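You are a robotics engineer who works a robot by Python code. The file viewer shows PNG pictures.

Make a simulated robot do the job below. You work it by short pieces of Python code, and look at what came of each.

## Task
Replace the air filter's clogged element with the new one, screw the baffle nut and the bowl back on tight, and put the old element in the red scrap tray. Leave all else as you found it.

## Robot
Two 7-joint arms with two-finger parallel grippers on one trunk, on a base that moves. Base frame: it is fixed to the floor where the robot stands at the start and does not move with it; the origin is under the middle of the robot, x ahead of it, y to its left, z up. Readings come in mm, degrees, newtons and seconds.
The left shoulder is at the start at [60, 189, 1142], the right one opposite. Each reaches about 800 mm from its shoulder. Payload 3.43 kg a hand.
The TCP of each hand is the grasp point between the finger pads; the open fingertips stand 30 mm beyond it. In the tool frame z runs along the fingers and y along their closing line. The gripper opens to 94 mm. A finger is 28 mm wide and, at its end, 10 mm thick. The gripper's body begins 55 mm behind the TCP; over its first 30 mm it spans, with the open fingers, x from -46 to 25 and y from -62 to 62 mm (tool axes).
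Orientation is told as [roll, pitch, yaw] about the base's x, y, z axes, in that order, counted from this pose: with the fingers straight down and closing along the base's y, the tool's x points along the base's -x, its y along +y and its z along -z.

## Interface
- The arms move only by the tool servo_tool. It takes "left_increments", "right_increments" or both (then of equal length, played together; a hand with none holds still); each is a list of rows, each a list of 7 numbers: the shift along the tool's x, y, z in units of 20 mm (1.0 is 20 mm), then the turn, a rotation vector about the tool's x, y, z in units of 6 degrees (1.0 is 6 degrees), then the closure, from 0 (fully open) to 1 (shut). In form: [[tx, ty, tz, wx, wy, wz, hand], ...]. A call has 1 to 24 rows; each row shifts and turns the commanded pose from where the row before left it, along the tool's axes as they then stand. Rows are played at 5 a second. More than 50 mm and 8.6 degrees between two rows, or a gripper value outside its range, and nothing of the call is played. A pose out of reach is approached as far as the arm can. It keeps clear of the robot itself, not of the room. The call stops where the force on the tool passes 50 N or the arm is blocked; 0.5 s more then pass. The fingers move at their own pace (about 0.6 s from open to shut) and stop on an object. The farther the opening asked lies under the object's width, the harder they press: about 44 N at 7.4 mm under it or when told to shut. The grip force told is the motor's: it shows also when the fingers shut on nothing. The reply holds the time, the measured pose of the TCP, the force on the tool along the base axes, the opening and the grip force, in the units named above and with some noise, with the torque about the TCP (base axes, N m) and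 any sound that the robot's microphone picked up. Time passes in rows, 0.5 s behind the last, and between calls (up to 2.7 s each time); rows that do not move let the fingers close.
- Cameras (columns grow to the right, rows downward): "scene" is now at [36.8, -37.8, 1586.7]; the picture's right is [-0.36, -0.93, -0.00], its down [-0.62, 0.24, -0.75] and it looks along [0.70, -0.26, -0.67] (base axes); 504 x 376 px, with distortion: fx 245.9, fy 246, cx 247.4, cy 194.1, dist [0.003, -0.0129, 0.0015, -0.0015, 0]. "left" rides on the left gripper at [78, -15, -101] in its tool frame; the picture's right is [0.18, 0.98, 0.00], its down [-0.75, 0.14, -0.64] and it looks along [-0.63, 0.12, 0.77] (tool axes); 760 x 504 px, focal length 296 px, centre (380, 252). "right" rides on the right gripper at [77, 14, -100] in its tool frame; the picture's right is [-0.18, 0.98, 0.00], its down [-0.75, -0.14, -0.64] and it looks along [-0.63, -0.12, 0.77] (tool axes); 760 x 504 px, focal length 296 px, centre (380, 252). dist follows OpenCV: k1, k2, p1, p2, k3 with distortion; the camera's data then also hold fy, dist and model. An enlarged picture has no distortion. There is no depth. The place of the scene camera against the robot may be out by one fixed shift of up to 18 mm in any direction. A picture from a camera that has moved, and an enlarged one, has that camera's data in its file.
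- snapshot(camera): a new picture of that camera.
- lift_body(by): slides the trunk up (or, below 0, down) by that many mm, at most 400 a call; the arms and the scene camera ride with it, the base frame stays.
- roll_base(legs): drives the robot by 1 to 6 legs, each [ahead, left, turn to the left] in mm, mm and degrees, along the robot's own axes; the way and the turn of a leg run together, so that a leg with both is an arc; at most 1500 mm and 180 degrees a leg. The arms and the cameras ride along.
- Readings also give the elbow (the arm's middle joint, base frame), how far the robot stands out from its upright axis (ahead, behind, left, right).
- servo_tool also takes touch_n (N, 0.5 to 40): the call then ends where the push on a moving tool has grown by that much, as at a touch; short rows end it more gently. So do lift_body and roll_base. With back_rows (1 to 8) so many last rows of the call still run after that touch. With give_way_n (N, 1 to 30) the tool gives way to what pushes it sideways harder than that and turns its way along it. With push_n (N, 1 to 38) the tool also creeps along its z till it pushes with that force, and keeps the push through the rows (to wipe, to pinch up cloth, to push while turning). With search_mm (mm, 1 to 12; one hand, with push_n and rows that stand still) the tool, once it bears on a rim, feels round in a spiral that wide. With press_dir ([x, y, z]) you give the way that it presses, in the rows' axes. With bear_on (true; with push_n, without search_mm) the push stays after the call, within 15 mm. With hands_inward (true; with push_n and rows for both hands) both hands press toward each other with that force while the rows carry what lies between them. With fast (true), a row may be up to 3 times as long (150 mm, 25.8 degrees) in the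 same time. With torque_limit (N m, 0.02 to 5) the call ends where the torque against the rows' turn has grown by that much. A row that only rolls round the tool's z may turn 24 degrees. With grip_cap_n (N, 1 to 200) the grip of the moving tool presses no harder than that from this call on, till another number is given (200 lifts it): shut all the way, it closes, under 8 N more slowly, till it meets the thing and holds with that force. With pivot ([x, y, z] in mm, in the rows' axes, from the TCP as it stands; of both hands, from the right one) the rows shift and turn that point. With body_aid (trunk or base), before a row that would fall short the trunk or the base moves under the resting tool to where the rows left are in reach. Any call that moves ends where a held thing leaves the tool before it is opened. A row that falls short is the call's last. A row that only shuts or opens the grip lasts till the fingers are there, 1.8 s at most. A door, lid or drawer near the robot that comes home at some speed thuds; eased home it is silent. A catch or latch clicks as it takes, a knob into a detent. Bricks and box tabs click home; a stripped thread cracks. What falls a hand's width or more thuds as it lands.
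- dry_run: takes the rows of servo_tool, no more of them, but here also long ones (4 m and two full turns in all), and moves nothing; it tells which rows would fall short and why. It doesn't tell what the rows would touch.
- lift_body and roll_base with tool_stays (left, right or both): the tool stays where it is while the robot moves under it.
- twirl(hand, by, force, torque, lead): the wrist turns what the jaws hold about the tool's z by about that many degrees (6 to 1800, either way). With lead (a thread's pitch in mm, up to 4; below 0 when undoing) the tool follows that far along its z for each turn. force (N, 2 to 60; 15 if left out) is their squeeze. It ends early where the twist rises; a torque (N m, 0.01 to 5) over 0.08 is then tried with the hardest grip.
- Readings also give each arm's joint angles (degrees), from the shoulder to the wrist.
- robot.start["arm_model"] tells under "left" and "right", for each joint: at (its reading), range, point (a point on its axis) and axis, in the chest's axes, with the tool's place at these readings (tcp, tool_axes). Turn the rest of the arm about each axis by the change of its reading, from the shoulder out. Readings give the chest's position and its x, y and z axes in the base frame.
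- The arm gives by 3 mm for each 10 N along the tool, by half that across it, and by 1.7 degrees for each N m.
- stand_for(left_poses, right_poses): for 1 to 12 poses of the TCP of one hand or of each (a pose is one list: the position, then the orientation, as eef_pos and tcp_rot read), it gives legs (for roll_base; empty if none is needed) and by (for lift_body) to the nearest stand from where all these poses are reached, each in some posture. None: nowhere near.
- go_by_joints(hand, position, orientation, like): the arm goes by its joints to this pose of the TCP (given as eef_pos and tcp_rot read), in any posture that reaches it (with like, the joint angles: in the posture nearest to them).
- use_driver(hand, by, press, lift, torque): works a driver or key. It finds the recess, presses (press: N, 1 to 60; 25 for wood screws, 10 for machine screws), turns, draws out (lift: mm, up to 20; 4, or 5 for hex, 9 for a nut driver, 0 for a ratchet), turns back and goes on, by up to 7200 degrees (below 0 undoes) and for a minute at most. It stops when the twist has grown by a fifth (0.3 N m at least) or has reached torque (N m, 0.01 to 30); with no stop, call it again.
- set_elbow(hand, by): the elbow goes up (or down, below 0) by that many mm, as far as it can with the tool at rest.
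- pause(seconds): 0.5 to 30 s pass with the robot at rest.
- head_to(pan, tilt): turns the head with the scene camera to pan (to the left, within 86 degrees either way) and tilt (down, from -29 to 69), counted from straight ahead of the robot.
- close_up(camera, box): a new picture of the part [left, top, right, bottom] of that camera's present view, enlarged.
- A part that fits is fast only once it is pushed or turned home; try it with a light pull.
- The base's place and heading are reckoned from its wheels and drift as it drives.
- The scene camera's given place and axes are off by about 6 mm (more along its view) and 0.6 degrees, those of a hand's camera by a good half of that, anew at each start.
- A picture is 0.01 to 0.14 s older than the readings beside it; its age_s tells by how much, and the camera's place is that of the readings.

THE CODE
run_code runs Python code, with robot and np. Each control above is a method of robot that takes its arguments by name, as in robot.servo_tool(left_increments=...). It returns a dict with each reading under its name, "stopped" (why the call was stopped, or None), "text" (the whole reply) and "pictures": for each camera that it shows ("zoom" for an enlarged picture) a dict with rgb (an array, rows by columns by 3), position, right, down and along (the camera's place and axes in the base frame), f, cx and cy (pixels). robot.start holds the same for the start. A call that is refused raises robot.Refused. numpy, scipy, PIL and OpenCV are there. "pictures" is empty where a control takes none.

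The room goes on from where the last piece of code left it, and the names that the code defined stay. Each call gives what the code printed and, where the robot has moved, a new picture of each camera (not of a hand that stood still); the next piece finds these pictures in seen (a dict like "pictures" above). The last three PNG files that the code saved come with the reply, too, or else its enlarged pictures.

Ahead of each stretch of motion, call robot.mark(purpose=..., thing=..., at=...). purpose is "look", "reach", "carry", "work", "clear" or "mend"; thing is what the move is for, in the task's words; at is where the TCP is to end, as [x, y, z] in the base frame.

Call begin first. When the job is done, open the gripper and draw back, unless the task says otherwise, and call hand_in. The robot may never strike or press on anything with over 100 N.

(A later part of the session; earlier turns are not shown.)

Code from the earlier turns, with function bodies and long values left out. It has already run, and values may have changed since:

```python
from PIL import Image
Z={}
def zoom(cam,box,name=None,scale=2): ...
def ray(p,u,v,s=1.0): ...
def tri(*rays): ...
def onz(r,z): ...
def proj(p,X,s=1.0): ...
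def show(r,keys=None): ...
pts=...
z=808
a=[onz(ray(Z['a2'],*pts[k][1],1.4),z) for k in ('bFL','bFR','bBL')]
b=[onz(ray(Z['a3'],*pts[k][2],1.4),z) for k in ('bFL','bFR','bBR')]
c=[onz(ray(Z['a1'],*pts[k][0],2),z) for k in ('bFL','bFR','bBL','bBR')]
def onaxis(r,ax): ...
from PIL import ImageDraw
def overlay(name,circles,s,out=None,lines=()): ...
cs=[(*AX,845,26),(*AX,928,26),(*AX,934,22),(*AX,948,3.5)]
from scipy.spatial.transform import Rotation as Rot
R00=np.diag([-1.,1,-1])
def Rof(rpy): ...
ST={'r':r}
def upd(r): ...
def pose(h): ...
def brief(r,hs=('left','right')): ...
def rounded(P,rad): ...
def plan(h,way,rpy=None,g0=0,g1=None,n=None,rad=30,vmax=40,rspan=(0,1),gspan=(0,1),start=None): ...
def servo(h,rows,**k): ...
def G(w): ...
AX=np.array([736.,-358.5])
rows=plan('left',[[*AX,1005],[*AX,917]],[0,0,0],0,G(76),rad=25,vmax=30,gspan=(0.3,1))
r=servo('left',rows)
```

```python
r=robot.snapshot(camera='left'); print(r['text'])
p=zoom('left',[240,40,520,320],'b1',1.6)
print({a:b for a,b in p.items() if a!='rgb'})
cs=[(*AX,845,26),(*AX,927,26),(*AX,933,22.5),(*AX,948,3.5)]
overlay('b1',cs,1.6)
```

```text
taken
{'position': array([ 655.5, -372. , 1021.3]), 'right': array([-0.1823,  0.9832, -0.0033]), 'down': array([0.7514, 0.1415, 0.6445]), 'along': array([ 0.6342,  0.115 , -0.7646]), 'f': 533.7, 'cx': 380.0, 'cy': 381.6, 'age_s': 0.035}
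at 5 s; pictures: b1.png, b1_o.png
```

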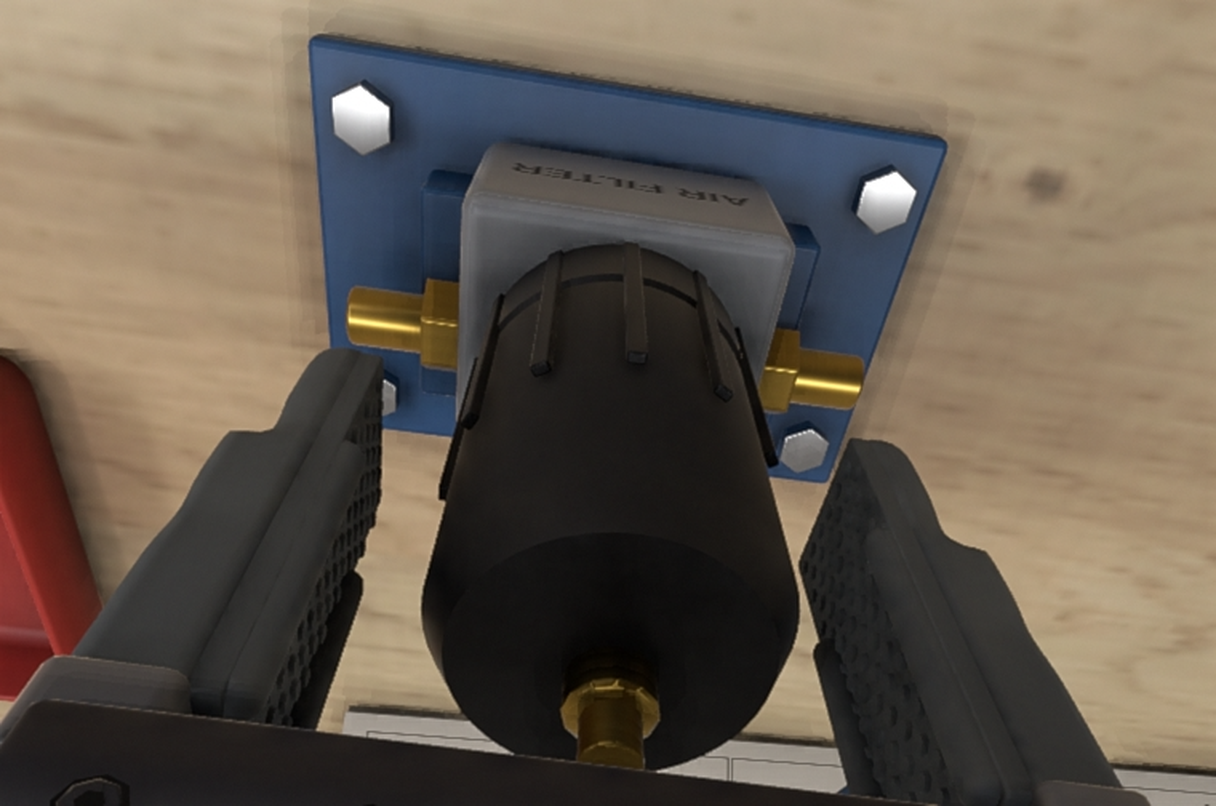

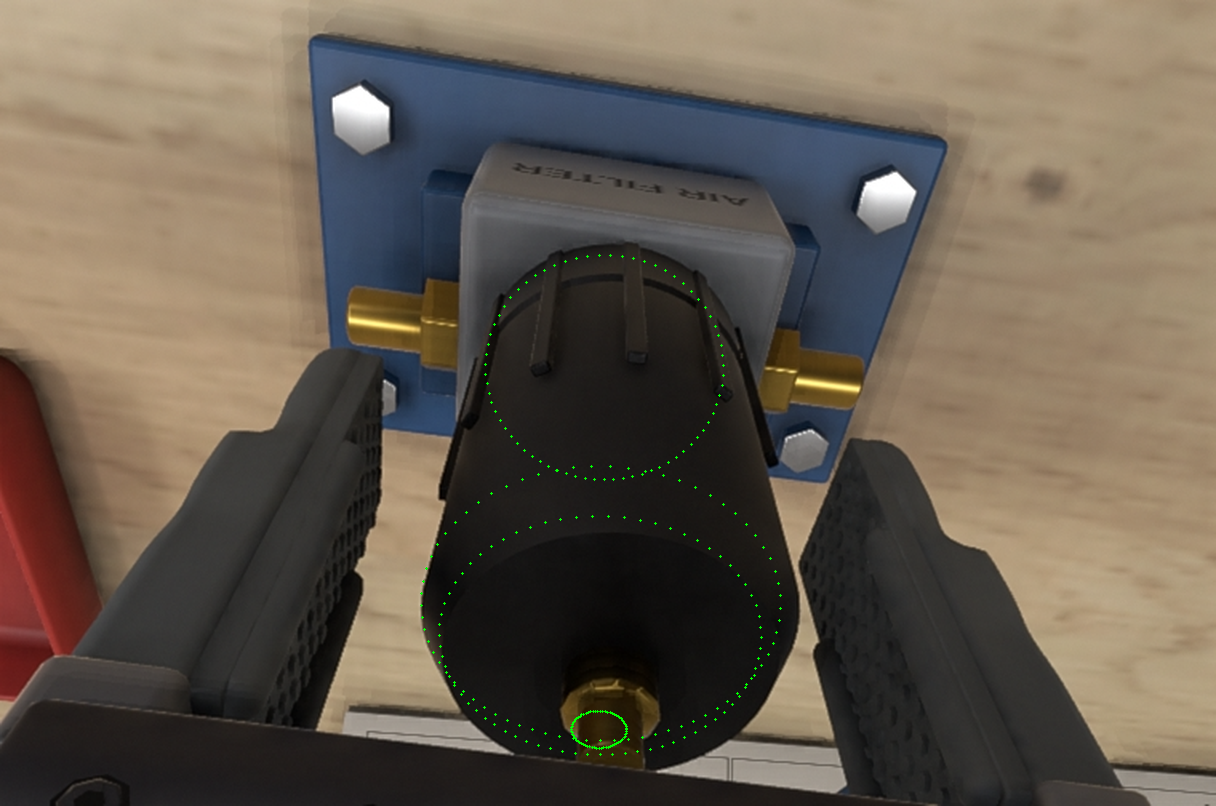

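```python
p=zoom('right',[575,115,760,245],'b3',1.4)
print({a:b for a,b in p.items() if a!='rgb'}); print({a:b for a,b in Z['a3'].items() if a!='rgb'})
def totool(h,X):
    p,e=pose(h); return Rof(e).T@(np.array(X)-p)
def toolray(h,r):
    p,e=pose(h); R=Rof(e); return R.T@(r[0]-p),R.T@r[1]
for q in [(382,357),(850,439),(801,580),(377,510)]:
    print(q,onz(toolray('left',ray(Z['b1'],*q,1.6)),30))
print(toolray('left',ray(Z['b1'],600,400,1.6)))
```

```text
{'position': array([ 487.8, -704.2, 1202.4]), 'right': array([0.1809, 0.9835, 0.0024]), 'down': array([ 0.7556, -0.1405,  0.6398]), 'along': array([ 0.6296, -0.1139, -0.7685]), 'f': 1149.5, 'cx': -713.2, 'cy': 531.1, 'age_s': 0.052}
{'position': array([ 488.8, -705.9, 1201.9]), 'right': array([0.1813, 0.9834, 0.0038]), 'down': array([ 0.7562, -0.1418,  0.6388]), 'along': array([ 0.6288, -0.113 , -0.7693]), 'f': 1149.5, 'cx': -713.2, 'cy': 531.1, 'age_s': 0.048}
(382, 357) [ 16.2 -39.6  30. ]
(850, 439) [16.1 39.3 30. ]
(801, 580) [-14.7  41.1  30. ]
(377, 510) [-13.5 -40.   30. ]
(array([  78.34710247,  -14.31413651, -101.0867797 ]), array([-0.43244442,  0.07077447,  0.89887863]))
at 5 s; pictures: b3.png
```

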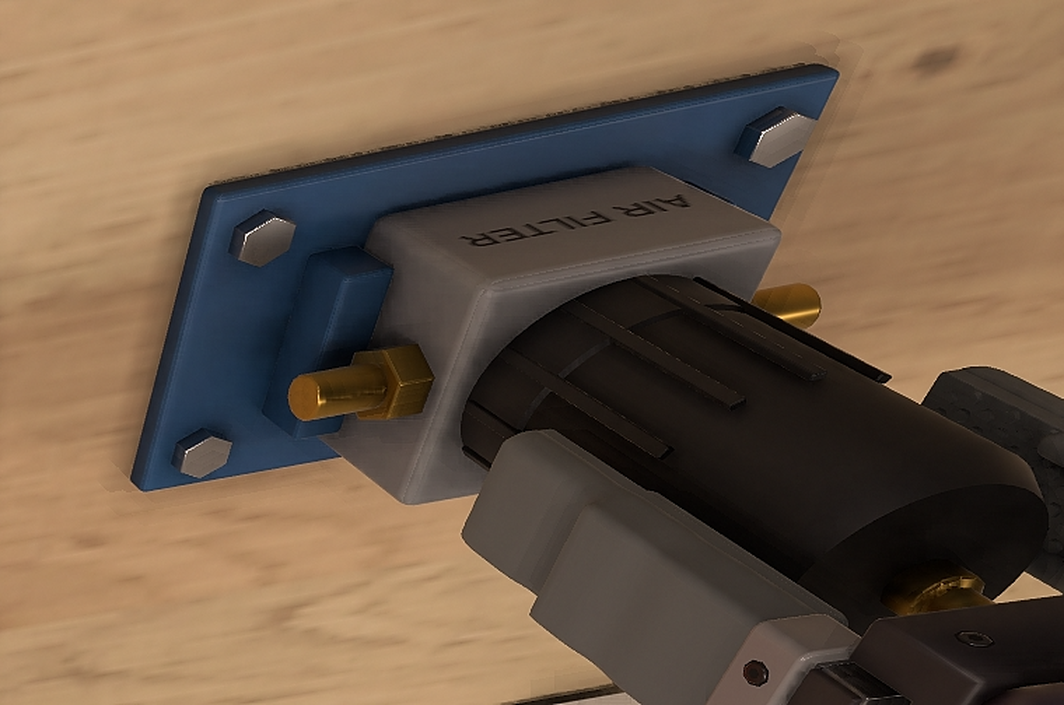

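```python
pb={'bFL':((885,200),(781,138)),'bFR':((360,119),(265,241)),'hFL':((792,240),(777,231)),'hFR':((466,203),(486,286)),'knot':((1045,183),(934,60)),'rib1':((636,357),(814,374)),'rib2':((541,368),(737,403)),'rib3':((724,394),(882,378))}
for n,(a,b) in pb.items(): print(n,tri(ray(Z['b1'],*a,1.6),ray(Z['b3'],*b,1.4)))
print('LL',tri(ray(Z['b1'],885,200,1.6),ray(Z['a2'],780,204,1.4)),tri(ray(Z['b1'],360,119,1.6),ray(Z['a2'],276,127,1.4)))
for z in (804,806,808):
    a=[onz(ray(Z['b1'],*q,1.6),z) for q in ((885,200),(360,119),(804,450))]
    b=[onz(ray(Z['b3'],*q,1.4),z) for q in ((781,138),(265,241),(204,457))]
    print(z,'L',(a[1]+a[2])/2,np.linalg.norm(a[0]-a[1]),np.linalg.norm(a[0]-a[2]),'R',(b[0]+b[2])/2,np.linalg.norm(b[0]-b[1]),np.linalg.norm(b[1]-b[2]))
def fitc(P):
    P=np.array(P)[:,:2];A=np.c_[2*P,np.ones(len(P))];s=np.linalg.lstsq(A,(P**2).sum(1),rcond=None)[0]
    rad=np.sqrt(s[2]+s[0]**2+s[1]**2)
    return s[:2].round(2),round(float(rad),2),np.round(np.linalg.norm(P-s[:2],axis=1)-rad,2)
top=[(612,533),(540,547),(480,583),(445,640),(465,712),(520,753),(690,760),(750,718),(779,655),(760,600),(690,547)]
for z in (930,933,936): print(z,fitc([onz(ray(Z['b1'],*q,1.6),z) for q in top]))
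```

```text
bFL (array([ 700. , -300.1,  807. ]), array([2.2, 2.2]))
bFR (array([ 703.9, -419.3,  810.4]), array([1.1, 1.1]))
hFL (array([ 703.3, -327.8,  843.6]), array([2.3, 2.3]))
hFR (array([ 705.9, -391.2,  846.1]), array([0.4, 0.4]))
knot (array([ 692. , -260.1,  795.2]), array([2.8, 2.8]))
rib1 (array([ 709.7, -358.2,  894.5]), array([0.5, 0.5]))
rib2 (array([ 713.3, -372.4,  896. ]), array([0.3, 0.3]))
rib3 (array([ 713.6, -343. ,  894. ]), array([0.7, 0.7]))
LL (array([ 697.8, -301. ,  813.8]), array([1.2, 1.2])) (array([ 702.5, -417.3,  814.9]), array([0.9, 0.9]))
804 L [ 735.1 -357.7  804. ] 122.2283518664962 67.4712531379105 R [ 738.2 -355.   804. ] 116.90697156286276 64.261030181596
806 L [ 734.4  -357.85  806.  ] 121.22941062300019 66.86733133601186 R [ 736.95 -356.75  806.  ] 116.4074310342772 63.96131643423232
808 L [ 733.65 -358.    808.  ] 120.02153973349948 66.16358515074589 R [ 735.7  -358.55  808.  ] 115.7038028761371 63.75719567233181
930 (array([ 742.16, -355.74]), 24.39, array([ 0.08, -0.29, -0.29,  0.3 ,  0.26, -0.21,  0.02, -0.25,  0.24,
        0.01,  0.12]))
933 (array([ 739.31, -356.29]), 23.58, array([ 0.03, -0.27, -0.22,  0.25,  0.27, -0.2 , -0.03, -0.23,  0.26,
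        0.05,  0.08]))
936 (array([ 736.45, -356.8 ]), 22.79, array([ 0.06, -0.25, -0.19,  0.23,  0.23, -0.2 ,  0.04, -0.25,  0.23,
        0.03,  0.06]))
at 5 s; pictures: none, as the robot has not moved
```

```python
robot.mark(purpose='work',thing='bowl',at=[735,-358,924])
rows=[[-0.03,0,-0.17,0,0,0,G(66)],[0,0,0,0,0,0,1],[0,0,0,0,0,0,1],[0,0,0,0,0,0,1],[0,0,0,0,0,0,1]]
r=servo('left',rows)
```

```text
t 6.5 stopped: None
left pos [734.7, -356.0, 920.3] rot [0.0, -0.2, -0.1] F [-1.0, 2.0, -0.3] T [-0.03, -0.03, -0.01] open 53.6 grip 44.4 q [-30.4, 49.9, 7.7, 79.1, -0.1, 43.0, 30.0]
  > left joints allow a turn about the tool's z of: [200.0, -140.0]
at 7 s; pictures: scene, left
```

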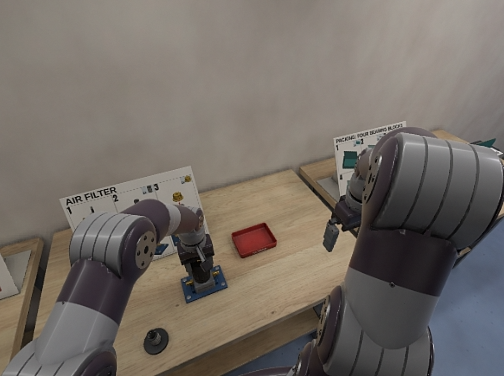

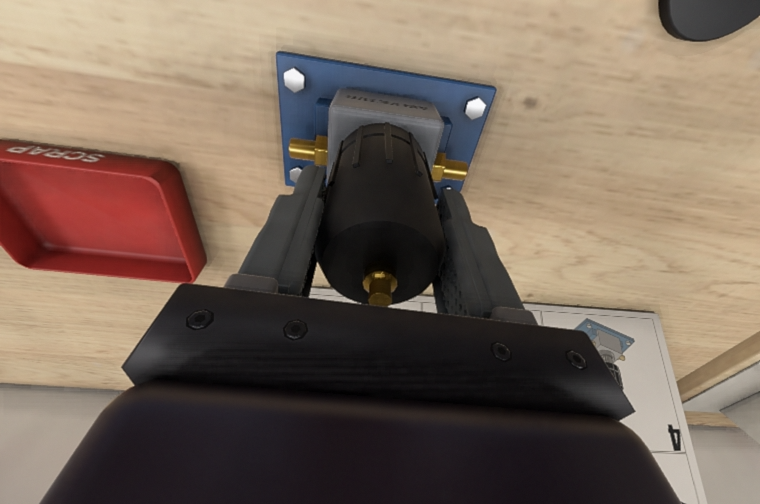

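```python
def line(r,h):
    print(r['clock'],r['stopped'],'pos',r[h+'_eef_pos'],'rot',r[h+'_tcp_rot'],'F',r[h+'_contact_force'],'T',r[h+'_ft_torque'],'o',r[h+'_opening'],'g',r[h+'_finger_force'])
    known=('clock','left_','right_','trunk travel','robot x','stands out','chest','head pan','left joints','right joints')
    for l in r['text'].split('\n'):
        if not l.startswith(known): print('  >',l)
peak=0
for i in range(6):
    r=upd(robot.servo_tool(left_increments=[[0,0,0,0,0,-0.25,1]])); line(r,'left')
    t=abs(r['left_ft_torque'][2]); peak=max(peak,t)
    if i>=1 and t<0.75*peak: break
```

```text
7.0 None pos [734.7, -356.0, 920.3] rot [-0.1, -0.1, 0.5] F [-0.5, 3.6, 0.5] T [-0.07, -0.07, -0.41] o 53.6 g 43.5
7.3 None pos [734.7, -356.0, 920.3] rot [0.0, -0.1, 1.7] F [-2.2, -0.2, 0.4] T [-0.05, -0.02, -0.4] o 53.6 g 43.8
7.8 None pos [734.7, -356.1, 920.3] rot [0.0, 0.0, 3.6] F [-1.3, 2.2, -0.2] T [0.04, -0.03, -0.4] o 53.6 g 43.4
8.3 None pos [734.7, -356.0, 920.3] rot [0.0, -0.1, 5.1] F [-1.9, -0.9, -0.2] T [-0.02, -0.04, -0.34] o 53.6 g 43.9
8.9 None pos [734.7, -356.1, 920.3] rot [-0.1, -0.2, 6.6] F [-2.6, -0.8, -0.4] T [-0.02, 0.01, -0.35] o 53.6 g 44.1
9.4 None pos [734.7, -356.1, 920.4] rot [0.0, -0.1, 8.1] F [-2.2, -0.8, -0.2] T [-0.04, -0.04, -0.35] o 53.6 g 44.1
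at 9 s; pictures: scene, left
```

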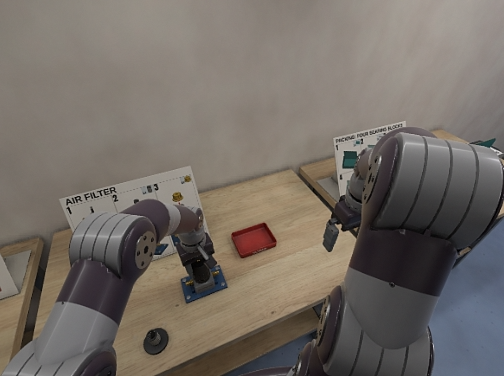

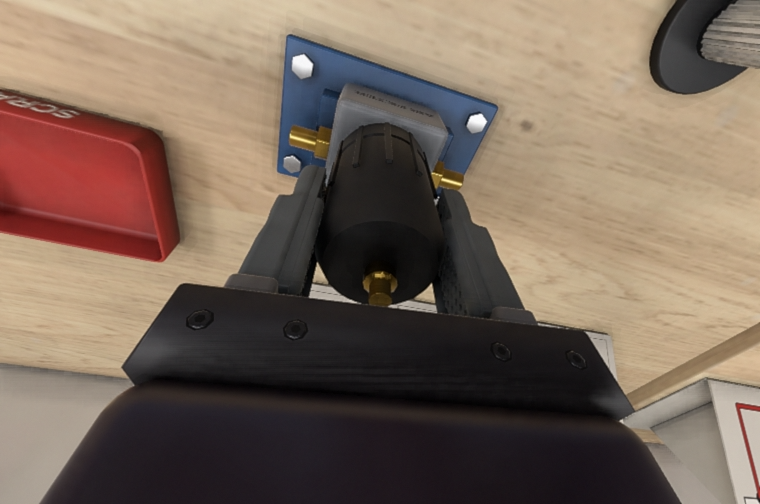

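```python
LEAD=2.0
def turnrows(deg,lead,g,n=None,dxy=(0,0)):
    # deg>0 = clockwise from above (about tool z); the tool follows the thread
    if n is None: n=int(np.ceil(abs(deg)/22))
    return [[0,0,deg/n/360*abs(lead)/20,0,0,deg/n/6,g] for _ in range(n)]
r=upd(robot.servo_tool(left_increments=turnrows(-42,LEAD,1,3))); line(r,'left')
r=upd(robot.servo_tool(left_increments=turnrows(-40,LEAD,1,2))); line(r,'left')
r=upd(robot.servo_tool(left_increments=turnrows(-40,LEAD,1,2)+[[0,0,0,0,0,0,1]]*2)); line(r,'left'); print(r['left_joint angles'])
```

```text
10.5 None pos [734.9, -356.4, 920.6] rot [0.0, -0.1, 51.1] F [-1.8, -0.4, -0.3] T [-0.06, -0.05, -0.05] o 53.6 g 43.9
11.2 None pos [735.2, -356.5, 920.8] rot [0.0, 0.0, 90.9] F [-1.0, -1.4, -0.1] T [-0.02, 0.01, 0.01] o 53.6 g 43.4
12.1 None pos [735.6, -358.3, 921.7] rot [0.0, -0.1, 131.2] F [0.0, 1.6, -0.2] T [-0.06, -0.04, -0.04] o 53.6 g 43.6
[-30.3, 49.4, 9.2, 77.5, -0.1, 44.0, 161.3]
at 12 s; pictures: scene, left
```

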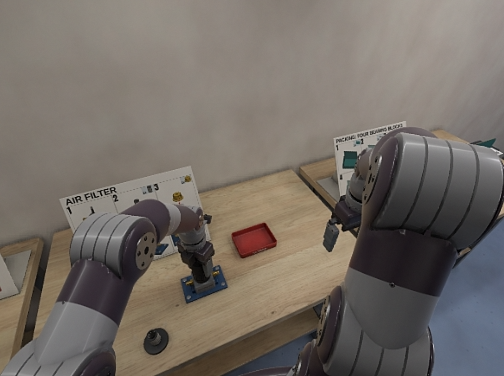

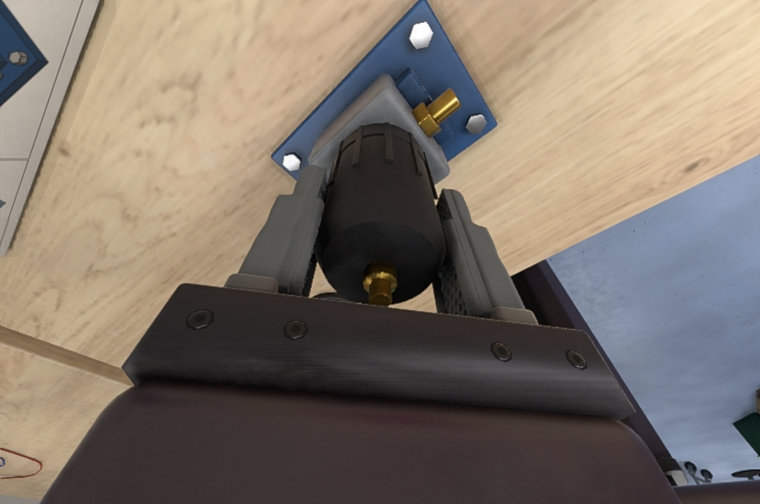

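```python
V={}
V['bowl131']=seen['left']
r=upd(robot.twirl(hand='left',by=-1440,force=20,lead=-2)); print(r['text'])
```

```text
clock: 79.0
left_eef_pos: [734.7, -356.4, 926.8]
left_tcp_rot: [0.4, -0.5, 121.2]
left_contact_force: [0.0, -0.4, -0.8]
left_mean force: [-0.1, 0.12, -0.17]
left_ft_torque: [0.0, 0.03, 0.03]
left_opening: 69.3
left_finger_force: 0.1
left_joint angles: [-30.2, 43.7, 20.5, 69.6, 0.0, 46.6, 151.3]
left_elbow: [544.3, -247.1, 1292.8]
right_eef_pos: [565.8, -719.5, 1103.0]
right_tcp_rot: [0.0, 0.1, 0.2]
right_contact_force: [-0.5, -0.3, 0.0]
right_mean force: [-0.29, 0.11, -0.02]
right_ft_torque: [0.01, 0.02, 0.02]
right_opening: 94.2
right_finger_force: 0.2
right_joint angles: [42.5, 6.9, 10.4, 109.1, 0.0, 53.7, -42.5]
right_elbow: [387.7, -558.5, 1440.5]
trunk travel left (down, up): [-714.0, 276.0]
robot x, y, heading: [253.8, -302.1, 0.4]
stands out: [559.0, 230.0, 277.0, 480.0]
chest position: [255.9, -302.9, 1143.0]
chest axes: [[1.0, 0.0033, -0.0014], [-0.0033, 1.0, 0.0013], [0.0014, -0.0013, 1.0]]
head pan, tilt: [-20.8, 41.7]
fingers rolled: -890.0
strokes: 6
at 79 s; pictures: scene, left
```

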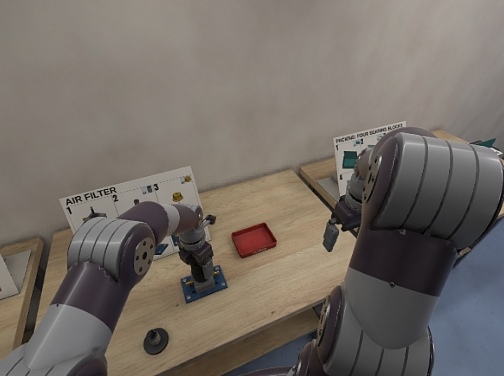

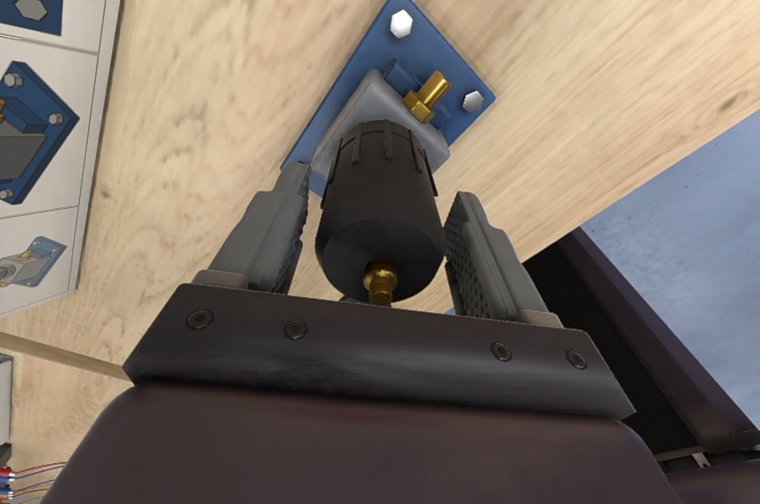

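```python
p=zoom('right',[625,140,725,220],'c3',1.4)
p=zoom('scene',[178,258,228,300],'c1',2)
```

```text
at 79 s; pictures: c3.png, c1.png
```

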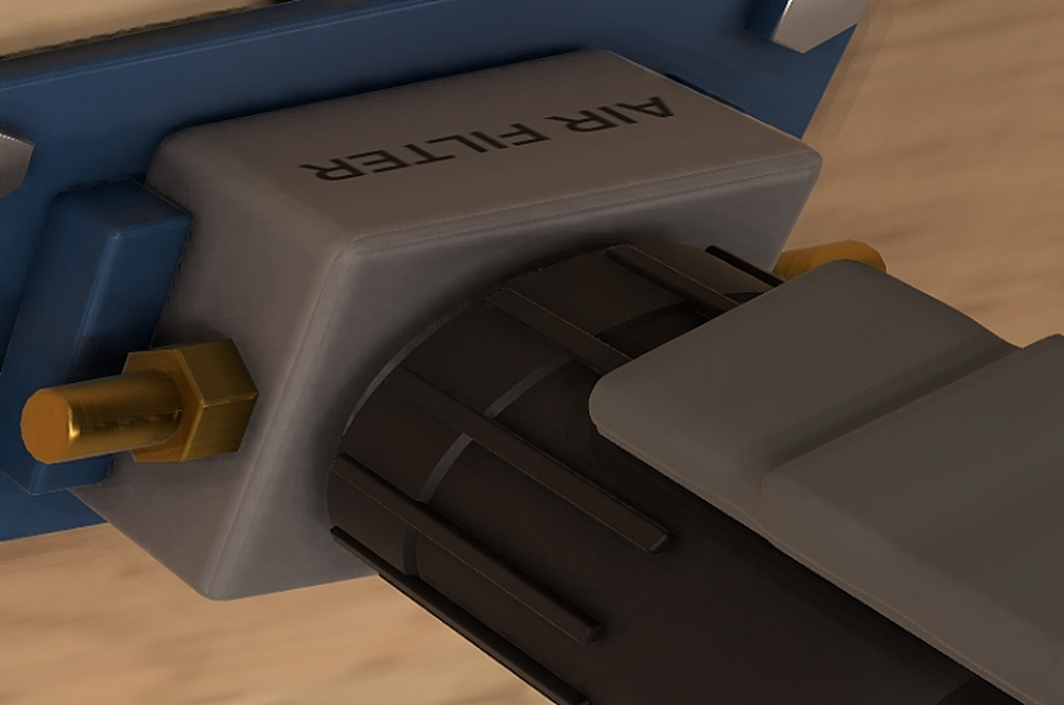

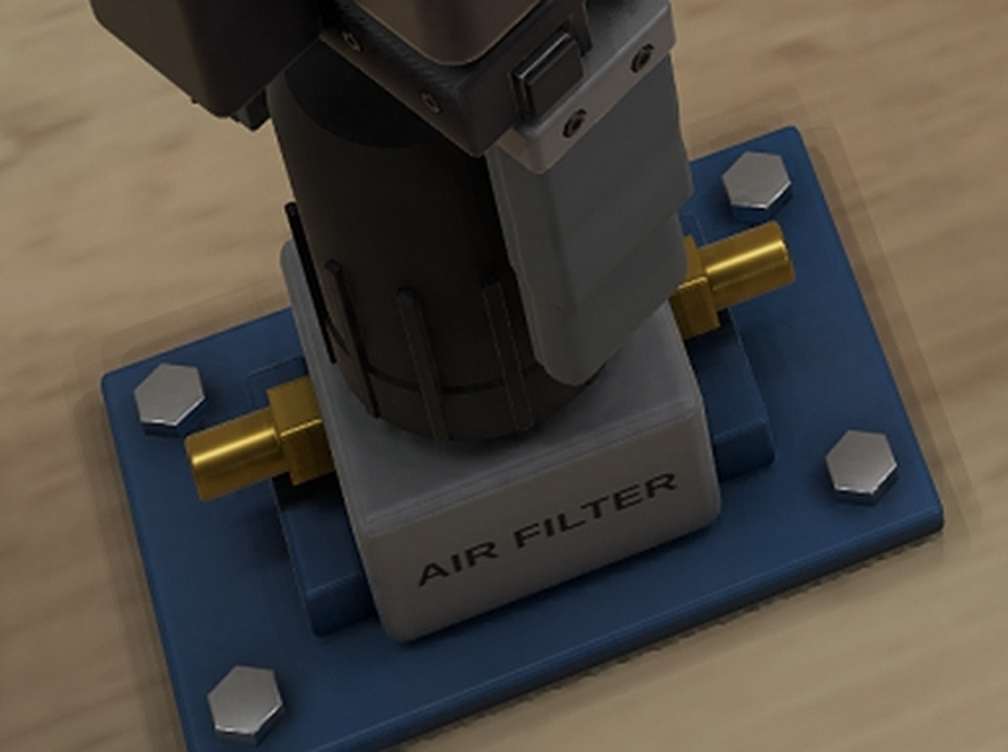

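```python
def oncyl(r,ax,rad):
    o,d=r; a=d[0]**2+d[1]**2; oo=o[:2]-ax; b=2*oo@d[:2]; c=oo@oo-rad**2
    t=(-b-np.sqrt(b*b-4*a*c))/(2*a); X=o+t*d
    return X.round(1), round(float(np.degrees(np.arctan2(X[1]-ax[1],X[0]-ax[0]))),1)
AXR=np.array([735.7,-358.5])
print('before',[oncyl(ray(Z['a3'],*q,1.4),AXR,27.5) for q in ((672,447),(630,503),(744,399))])
print('now',[oncyl(ray(Z['c3'],*q,1.4),AXR,27.5) for q in ((661,543),(594,634))])
print('before',[oncyl(ray(Z['b3'],*q,1.4),AXR,27.5) for q in ((665,452),(737,403))])
```

```text
before [(array([ 723.1, -383. ,  896.5]), -117.2), (array([ 736.4, -386. ,  896.9]), -88.5), (array([ 712.9, -373.9,  897. ]), -145.8)]
now [(array([ 724. , -383.4,  902.9]), -115.1), (array([ 737.5, -385.9,  903.2]), -86.2)]
before [(array([ 723.1, -382.9,  897.1]), -117.4), (array([ 712.8, -373.7,  897.3]), -146.4)]
at 79 s; pictures: none, as the robot has not moved
```

```python
r=upd(robot.twirl(hand='left',by=-900,force=20,lead=-2)); brief(r,('left',))
```

```text
t 95.0 stopped: it has come off its thread and is still held
left pos [735.2, -359.7, 932.3] rot [0.2, 0.1, 121.4] F [-0.3, -0.8, -0.8] T [0.04, 0.01, -0.02] open 54.2 grip 16.8 q [-30.3, 42.8, 21.0, 69.2, 0.2, 47.0, 151.4]
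  > fingers rolled: -180.0
  > strokes: 2
  > stopped: it has come off its thread and is still held
at 95 s; pictures: scene, left
```

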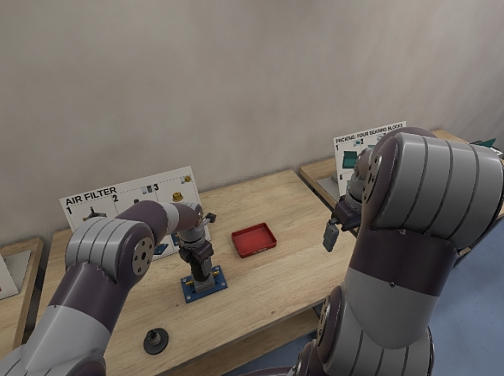

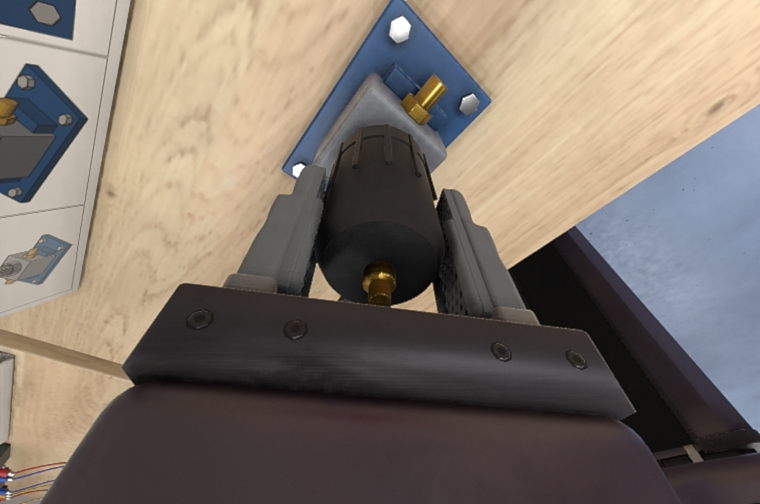

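```python
V['bowl_off']=seen['left']; POSE={'bowl_off':pose('left')}
p=zoom('left',[240,0,520,280],None); V['bowl_off_z']=p
pl,el=pose('left')
rowsL=plan('left',[[pl[0],pl[1],1045],[640,40,1045]],[0,0,121.4],1,1,n=24,rad=22)
rowsR=plan('right',[[715,-425,1020]],[0,0,0],0,G(70),n=15,gspan=(0.2,1))
rowsR=[[0,0,0,0,0,0,0]]*9+rowsR
print(np.round(np.cumsum(np.array(rowsL)[:,:3],0)*20))
print(robot.dry_run(left_increments=rowsL,right_increments=rowsR)['text'])
```

```text
[[   0.    0.   -3.]
 [   0.    0.  -10.]
 [   0.    0.  -22.]
 [   0.    0.  -38.]
 [   0.    0.  -58.]
 [   0.    0.  -81.]
 [  -3.   -1. -105.]
 [ -28.   -9. -113.]
 [ -56.  -18. -113.]
 [ -85.  -27. -113.]
 [-115.  -37. -113.]
 [-146.  -47. -113.]
 [-176.  -57. -113.]
 [-206.  -67. -113.]
 [-236.  -76. -113.]
 [-264.  -85. -113.]
 [-290.  -94. -113.]
 [-314. -102. -113.]
 [-336. -109. -113.]
 [-354. -115. -113.]
 [-370. -120. -113.]
 [-381. -124. -113.]
 [-388. -126. -113.]
 [-391. -127. -113.]]
left hand would fall short: row 7 (row 7: joint 6 at its end (1 is at the shoulder); short by 19.0 mm and 0.0 degrees; another posture of the arm reaches the last pose; with body_aid the robot looks for a place from which the rows are in reach)
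at 95 s; pictures: scene, 044_zoom.png
```

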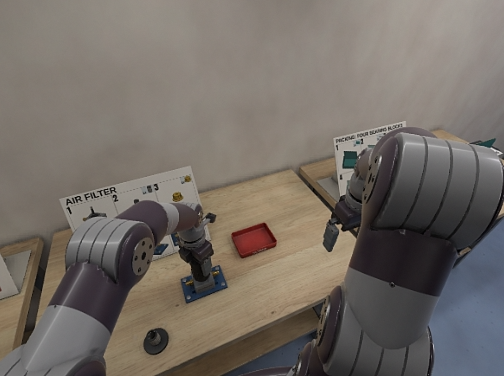

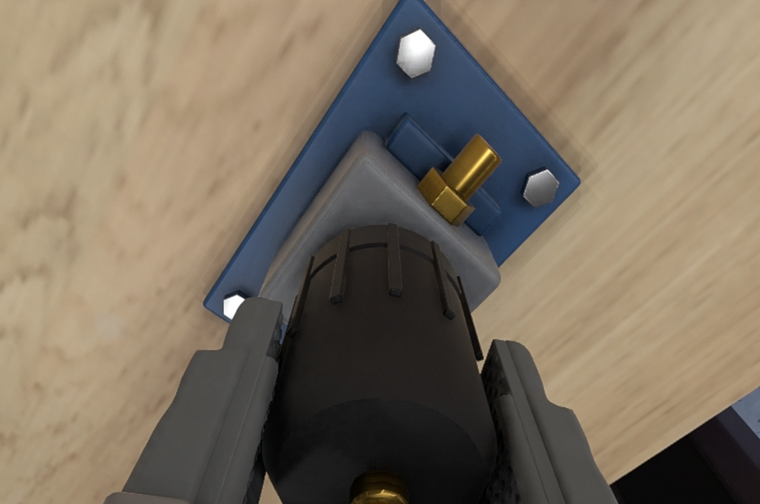

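```python
for zz in (1015,1020,1025,1030):
    rowsL=plan('left',[[pl[0],pl[1],zz],[640,40,zz+5]],[0,0,121.4],1,1,n=24,rad=8)
    print(zz,robot.dry_run(left_increments=rowsL,right_increments=rowsR)['text'])
print(np.round(np.cumsum(np.array(rowsL)[:,:3],0)*20)[:10])
```

```text
1015 every row is in reach
1020 every row is in reach
1025 every row is in reach
1030 every row is in reach
[[  0.   0.  -3.]
 [  0.   0. -10.]
 [  0.   0. -22.]
 [  0.   0. -37.]
 [  0.   0. -57.]
 [  0.   0. -79.]
 [ -9.  -3. -98.]
 [-34. -11. -98.]
 [-62. -20. -99.]
 [-91. -29. -99.]]
at 95 s; pictures: scene
```

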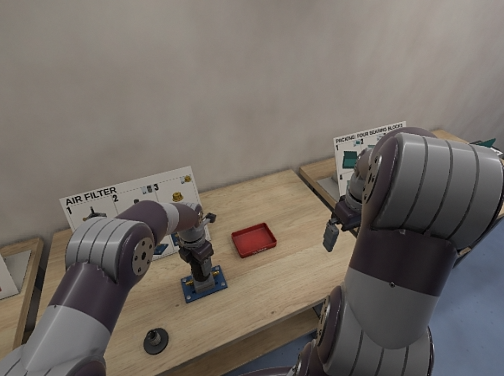

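```python
robot.mark(purpose='carry',thing='bowl',at=[640,40,1035])
r=upd(robot.servo_tool(left_increments=rowsL,right_increments=rowsR)); brief(r)
```

```text
t 101.0 stopped: None
left pos [640.7, 40.3, 1035.5] rot [0.0, 0.0, 121.4] F [0.4, -0.1, -0.1] T [-0.04, -0.01, 0.02] open 53.7 grip 41.6 q [24.9, 16.2, 15.0, 107.9, 0.0, 40.8, 96.3]
right pos [713.0, -424.6, 1020.6] rot [0.0, 0.0, -0.2] F [0.0, -0.1, -0.5] T [0.01, -0.03, -0.02] open 70.0 grip 0.1 q [-9.2, 20.9, 20.7, 94.3, 0.0, 43.9, 9.6]
  > left joints allow a turn about the tool's z of: [270.0, -70.0]
  > right joints allow a turn about the tool's z of: [160.0, -180.0]
at 101 s; pictures: scene, right, left
```

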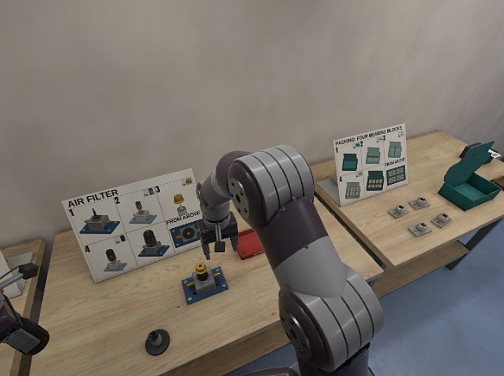

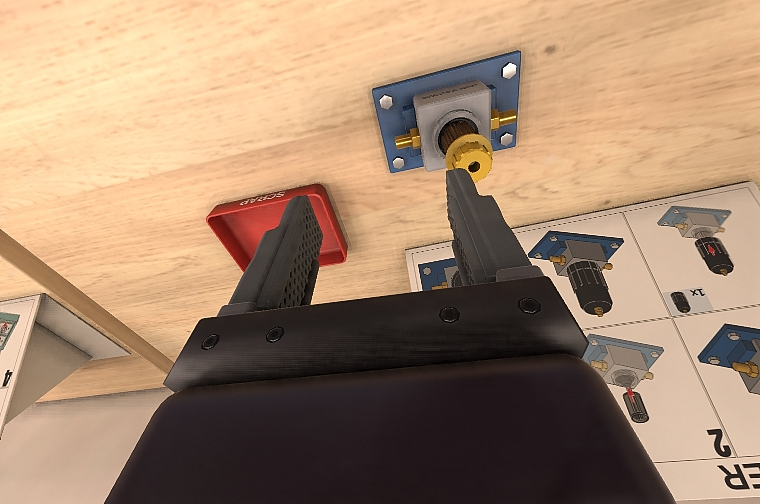

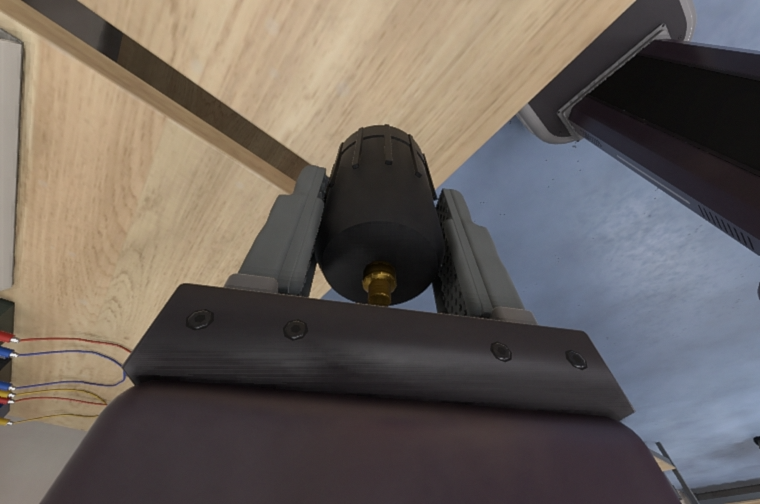

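```python
p=zoom('scene',[172,252,236,308],'d1',2.4)
p=zoom('right',[360,40,540,195],'d3',1.6)
p=zoom('right',[425,105,515,190],'d4',1.6)
```

```text
at 101 s; pictures: d1.png, d3.png, d4.png
```

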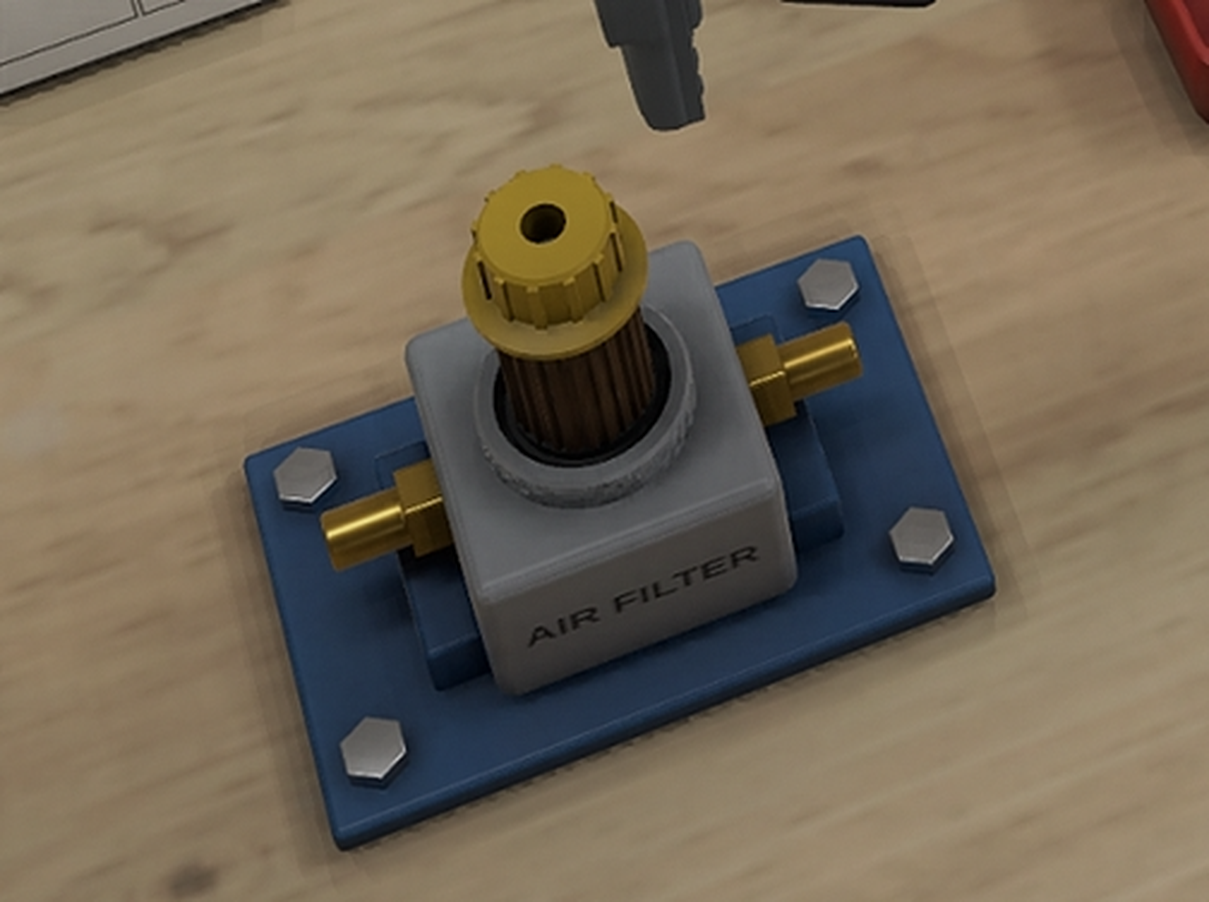

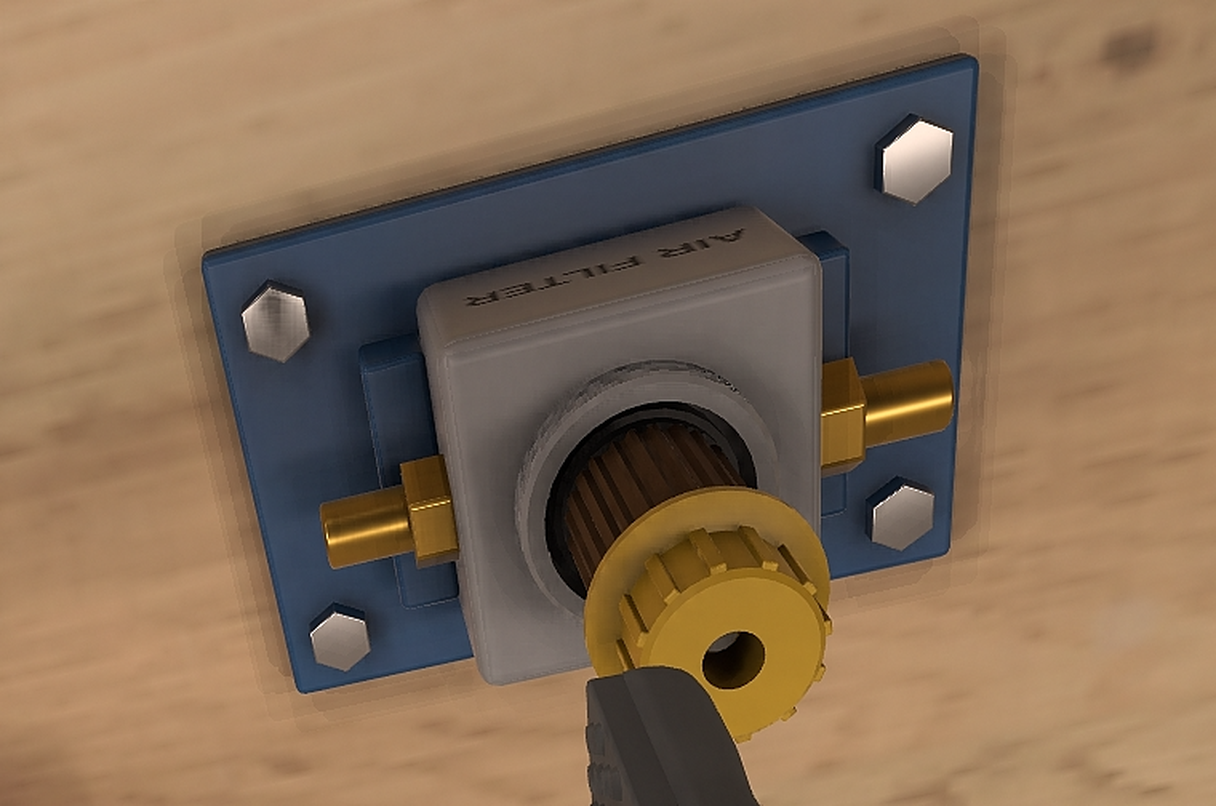

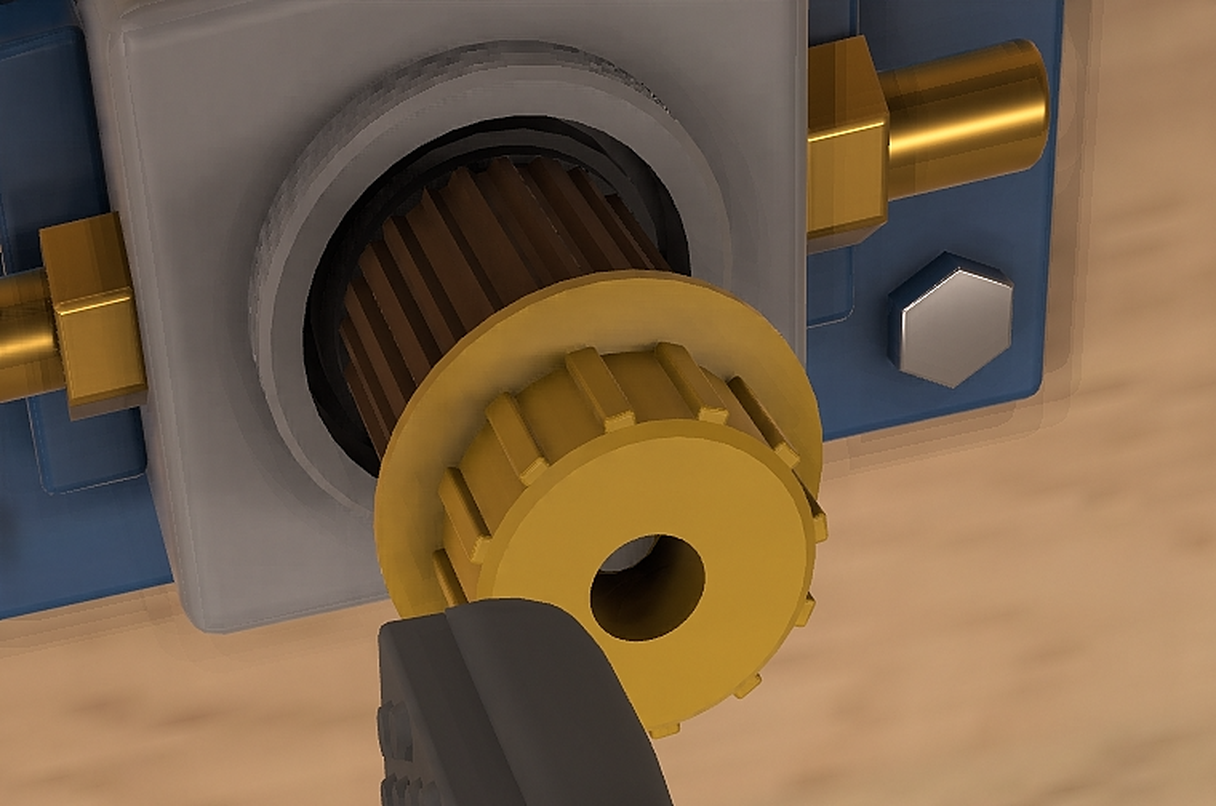

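```python
from scipy.optimize import least_squares
BW,BD=116.,64.
BP={'FL':(-BD/2,BW/2),'FR':(-BD/2,-BW/2),'BL':(BD/2,BW/2),'BR':(BD/2,-BW/2)}
def fitbolts(p,s,obs,fixyaw=None):
    def res(x):
        yaw=np.radians(x[3] if fixyaw is None else fixyaw);c,sn=np.cos(yaw),np.sin(yaw);out=[]
        for k,q in obs.items():
            a,b=BP[k];X=[x[0]+c*a-sn*b,x[1]+sn*a+c*b,x[2]]
            out+=list(np.array(proj(p,X,s))-q)
        return out
    f=least_squares(res,[735,-358,808,2]); return f.x.round(2),np.round(f.fun,1)
fR=fitbolts(Z['d3'],1.6,{'FL':(917,162),'FR':(275,324),'BL':(902,518),'BR':(339,639)});print('R',fR)
fS=fitbolts(Z['d1'],2.4,{'FL':(373,747),'FR':(922,535),'BL':(305,475),'BR':(828,283)});print('S',fS)
print('L b1',fitbolts(Z['b1'],1.6,{'FL':(885,200),'FR':(360,119),'BL':(804,450)}))
print('L a2',fitbolts(Z['a2'],1.4,{'FL':(780,204),'FR':(276,127),'BL':(756,447)}))
print('R b3',fitbolts(Z['b3'],1.4,{'FL':(781,138),'FR':(265,241),'BR':(204,457)}))
aR=fR[0][:2];aS=fS[0][:2]
print('nut top R',onaxis(ray(Z['d4'],647,587,1.6),aR),'S',onaxis(ray(Z['d1'],543,223,2.4),aS))
def circ_z(p,s,px,ax,z0=900):
    # circle about the axis: find z and radius
    def res(x): return [np.linalg.norm(onz2(ray(p,*q,s),x[0])[:2]-ax)-x[1] for q in px]
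    f=least_squares(res,[z0,15]); return f.x.round(2),np.round(f.fun,2)
def onz2(r,z):
    o,d=r; return o+d*(z-o[2])/d[2]
print('flange top R',circ_z(Z['d4'],1.6,[(384,520),(420,410),(520,312),(640,279),(750,315),(812,400),(822,450),(398,610)],aR))
print('flange bottom R',circ_z(Z['d4'],1.6,[(375,520),(410,400),(510,305),(635,269),(740,300)],aR))
print('knob top R',circ_z(Z['d4'],1.6,[(494,590),(530,503),(600,450),(680,436),(770,475),(806,560),(780,650),(700,714)],aR))
print('hole R',circ_z(Z['d4'],1.6,[(591,595),(660,534),(705,578),(638,641)],aR))
print('collar in R',circ_z(Z['d4'],1.6,[(304,330),(360,200),(520,116),(640,160),(690,260),(330,425)],aR,855))
print('collar out R',circ_z(Z['d4'],1.6,[(272,330),(340,165),(520,66),(660,115),(725,230),(320,470)],aR,855))
print('flange top S',circ_z(Z['d1'],2.4,[(462,280),(490,332),(550,352),(610,330),(648,262),(630,215)],aS))
print('knob top S',circ_z(Z['d1'],2.4,[(479,232),(505,268),(545,278),(590,257),(610,212),(580,174),(525,172)],aS))
print('rib bottom',oncyl(ray(Z['d4'],582,352,1.6),aR,14.3),'rib top',oncyl(ray(Z['d4'],619,415,1.6),aR,14.3))
```

```text
R (array([ 737.35, -358.63,  804.75,    2.23]), array([-0.5, -0.3,  0.7, -1.4, -0.5, -0.1,  0.2,  2. ]))
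S (array([ 738.12, -349.82,  814.31,    2.36]), array([ 0.7,  0.3,  0. ,  0.1, -0.6, -0.8, -0.2,  0.3]))
L b1 (array([ 731.03, -358.44,  815.13,    2.61]), array([-0.1, -0.1,  0. , -0. ,  0. ,  0.1]))
L a2 (array([ 732.58, -357.24,  815.48,    2.34]), array([ 0.2, -0.6,  0.2,  0.2, -0.5,  0.5]))
R b3 (array([ 736.43, -357.53,  806.82,    2.46]), array([-0.1, -0.1,  0.2, -0.1, -0.1,  0.3]))
nut top R (array([ 737.4, -358.8,  913.7]), array([0.2, 0.2])) S (array([ 738.1, -349.4,  922. ]), array([0.4, 0.4]))
flange top R (array([896.68,  17.57]), array([ 0.14, -0.02,  0.06, -0.07, -0.41, -0.3 , -0.02,  0.61]))
flange bottom R (array([894.46,  17.7 ]), array([ 0.37,  0.22, -0.09, -0.17, -0.33]))
knob top R (array([913.88,  12.02]), array([ 0.22,  0.5 ,  0.26, -0.32, -0.82, -0.49,  0.29,  0.35]))
hole R (array([913.94,   4.34]), array([ 0.38, -0.21, -0.42,  0.25]))
collar in R (array([853.85,  17.7 ]), array([ 0.26, -0.05, -0.02, -0.22,  0.06, -0.04]))
collar out R (array([852.84,  21.15]), array([-0.34, -0.2 ,  0.49,  0.01,  0.19, -0.15]))
flange top S (array([905.35,  17.77]), array([ 0.72, -0.15,  0.13, -0.  , -0.29, -0.4 ]))
knob top S (array([922.14,  12.18]), array([ 0.76, -0.16,  0.08, -0.11, -0.15, -0.61,  0.19]))
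rib bottom (array([ 723.3, -361.2,  901. ]), -169.8) rib top (array([ 723.3, -361.3,  913.9]), -169.2)
at 101 s; pictures: none, as the robot has not moved
```

```python
p=zoom('right',[255,150,515,322],'d5',1.6)
p=zoom('scene',[130,318,184,362],'d6',2)
```

```text
at 101 s; pictures: d5.png, d6.png
```

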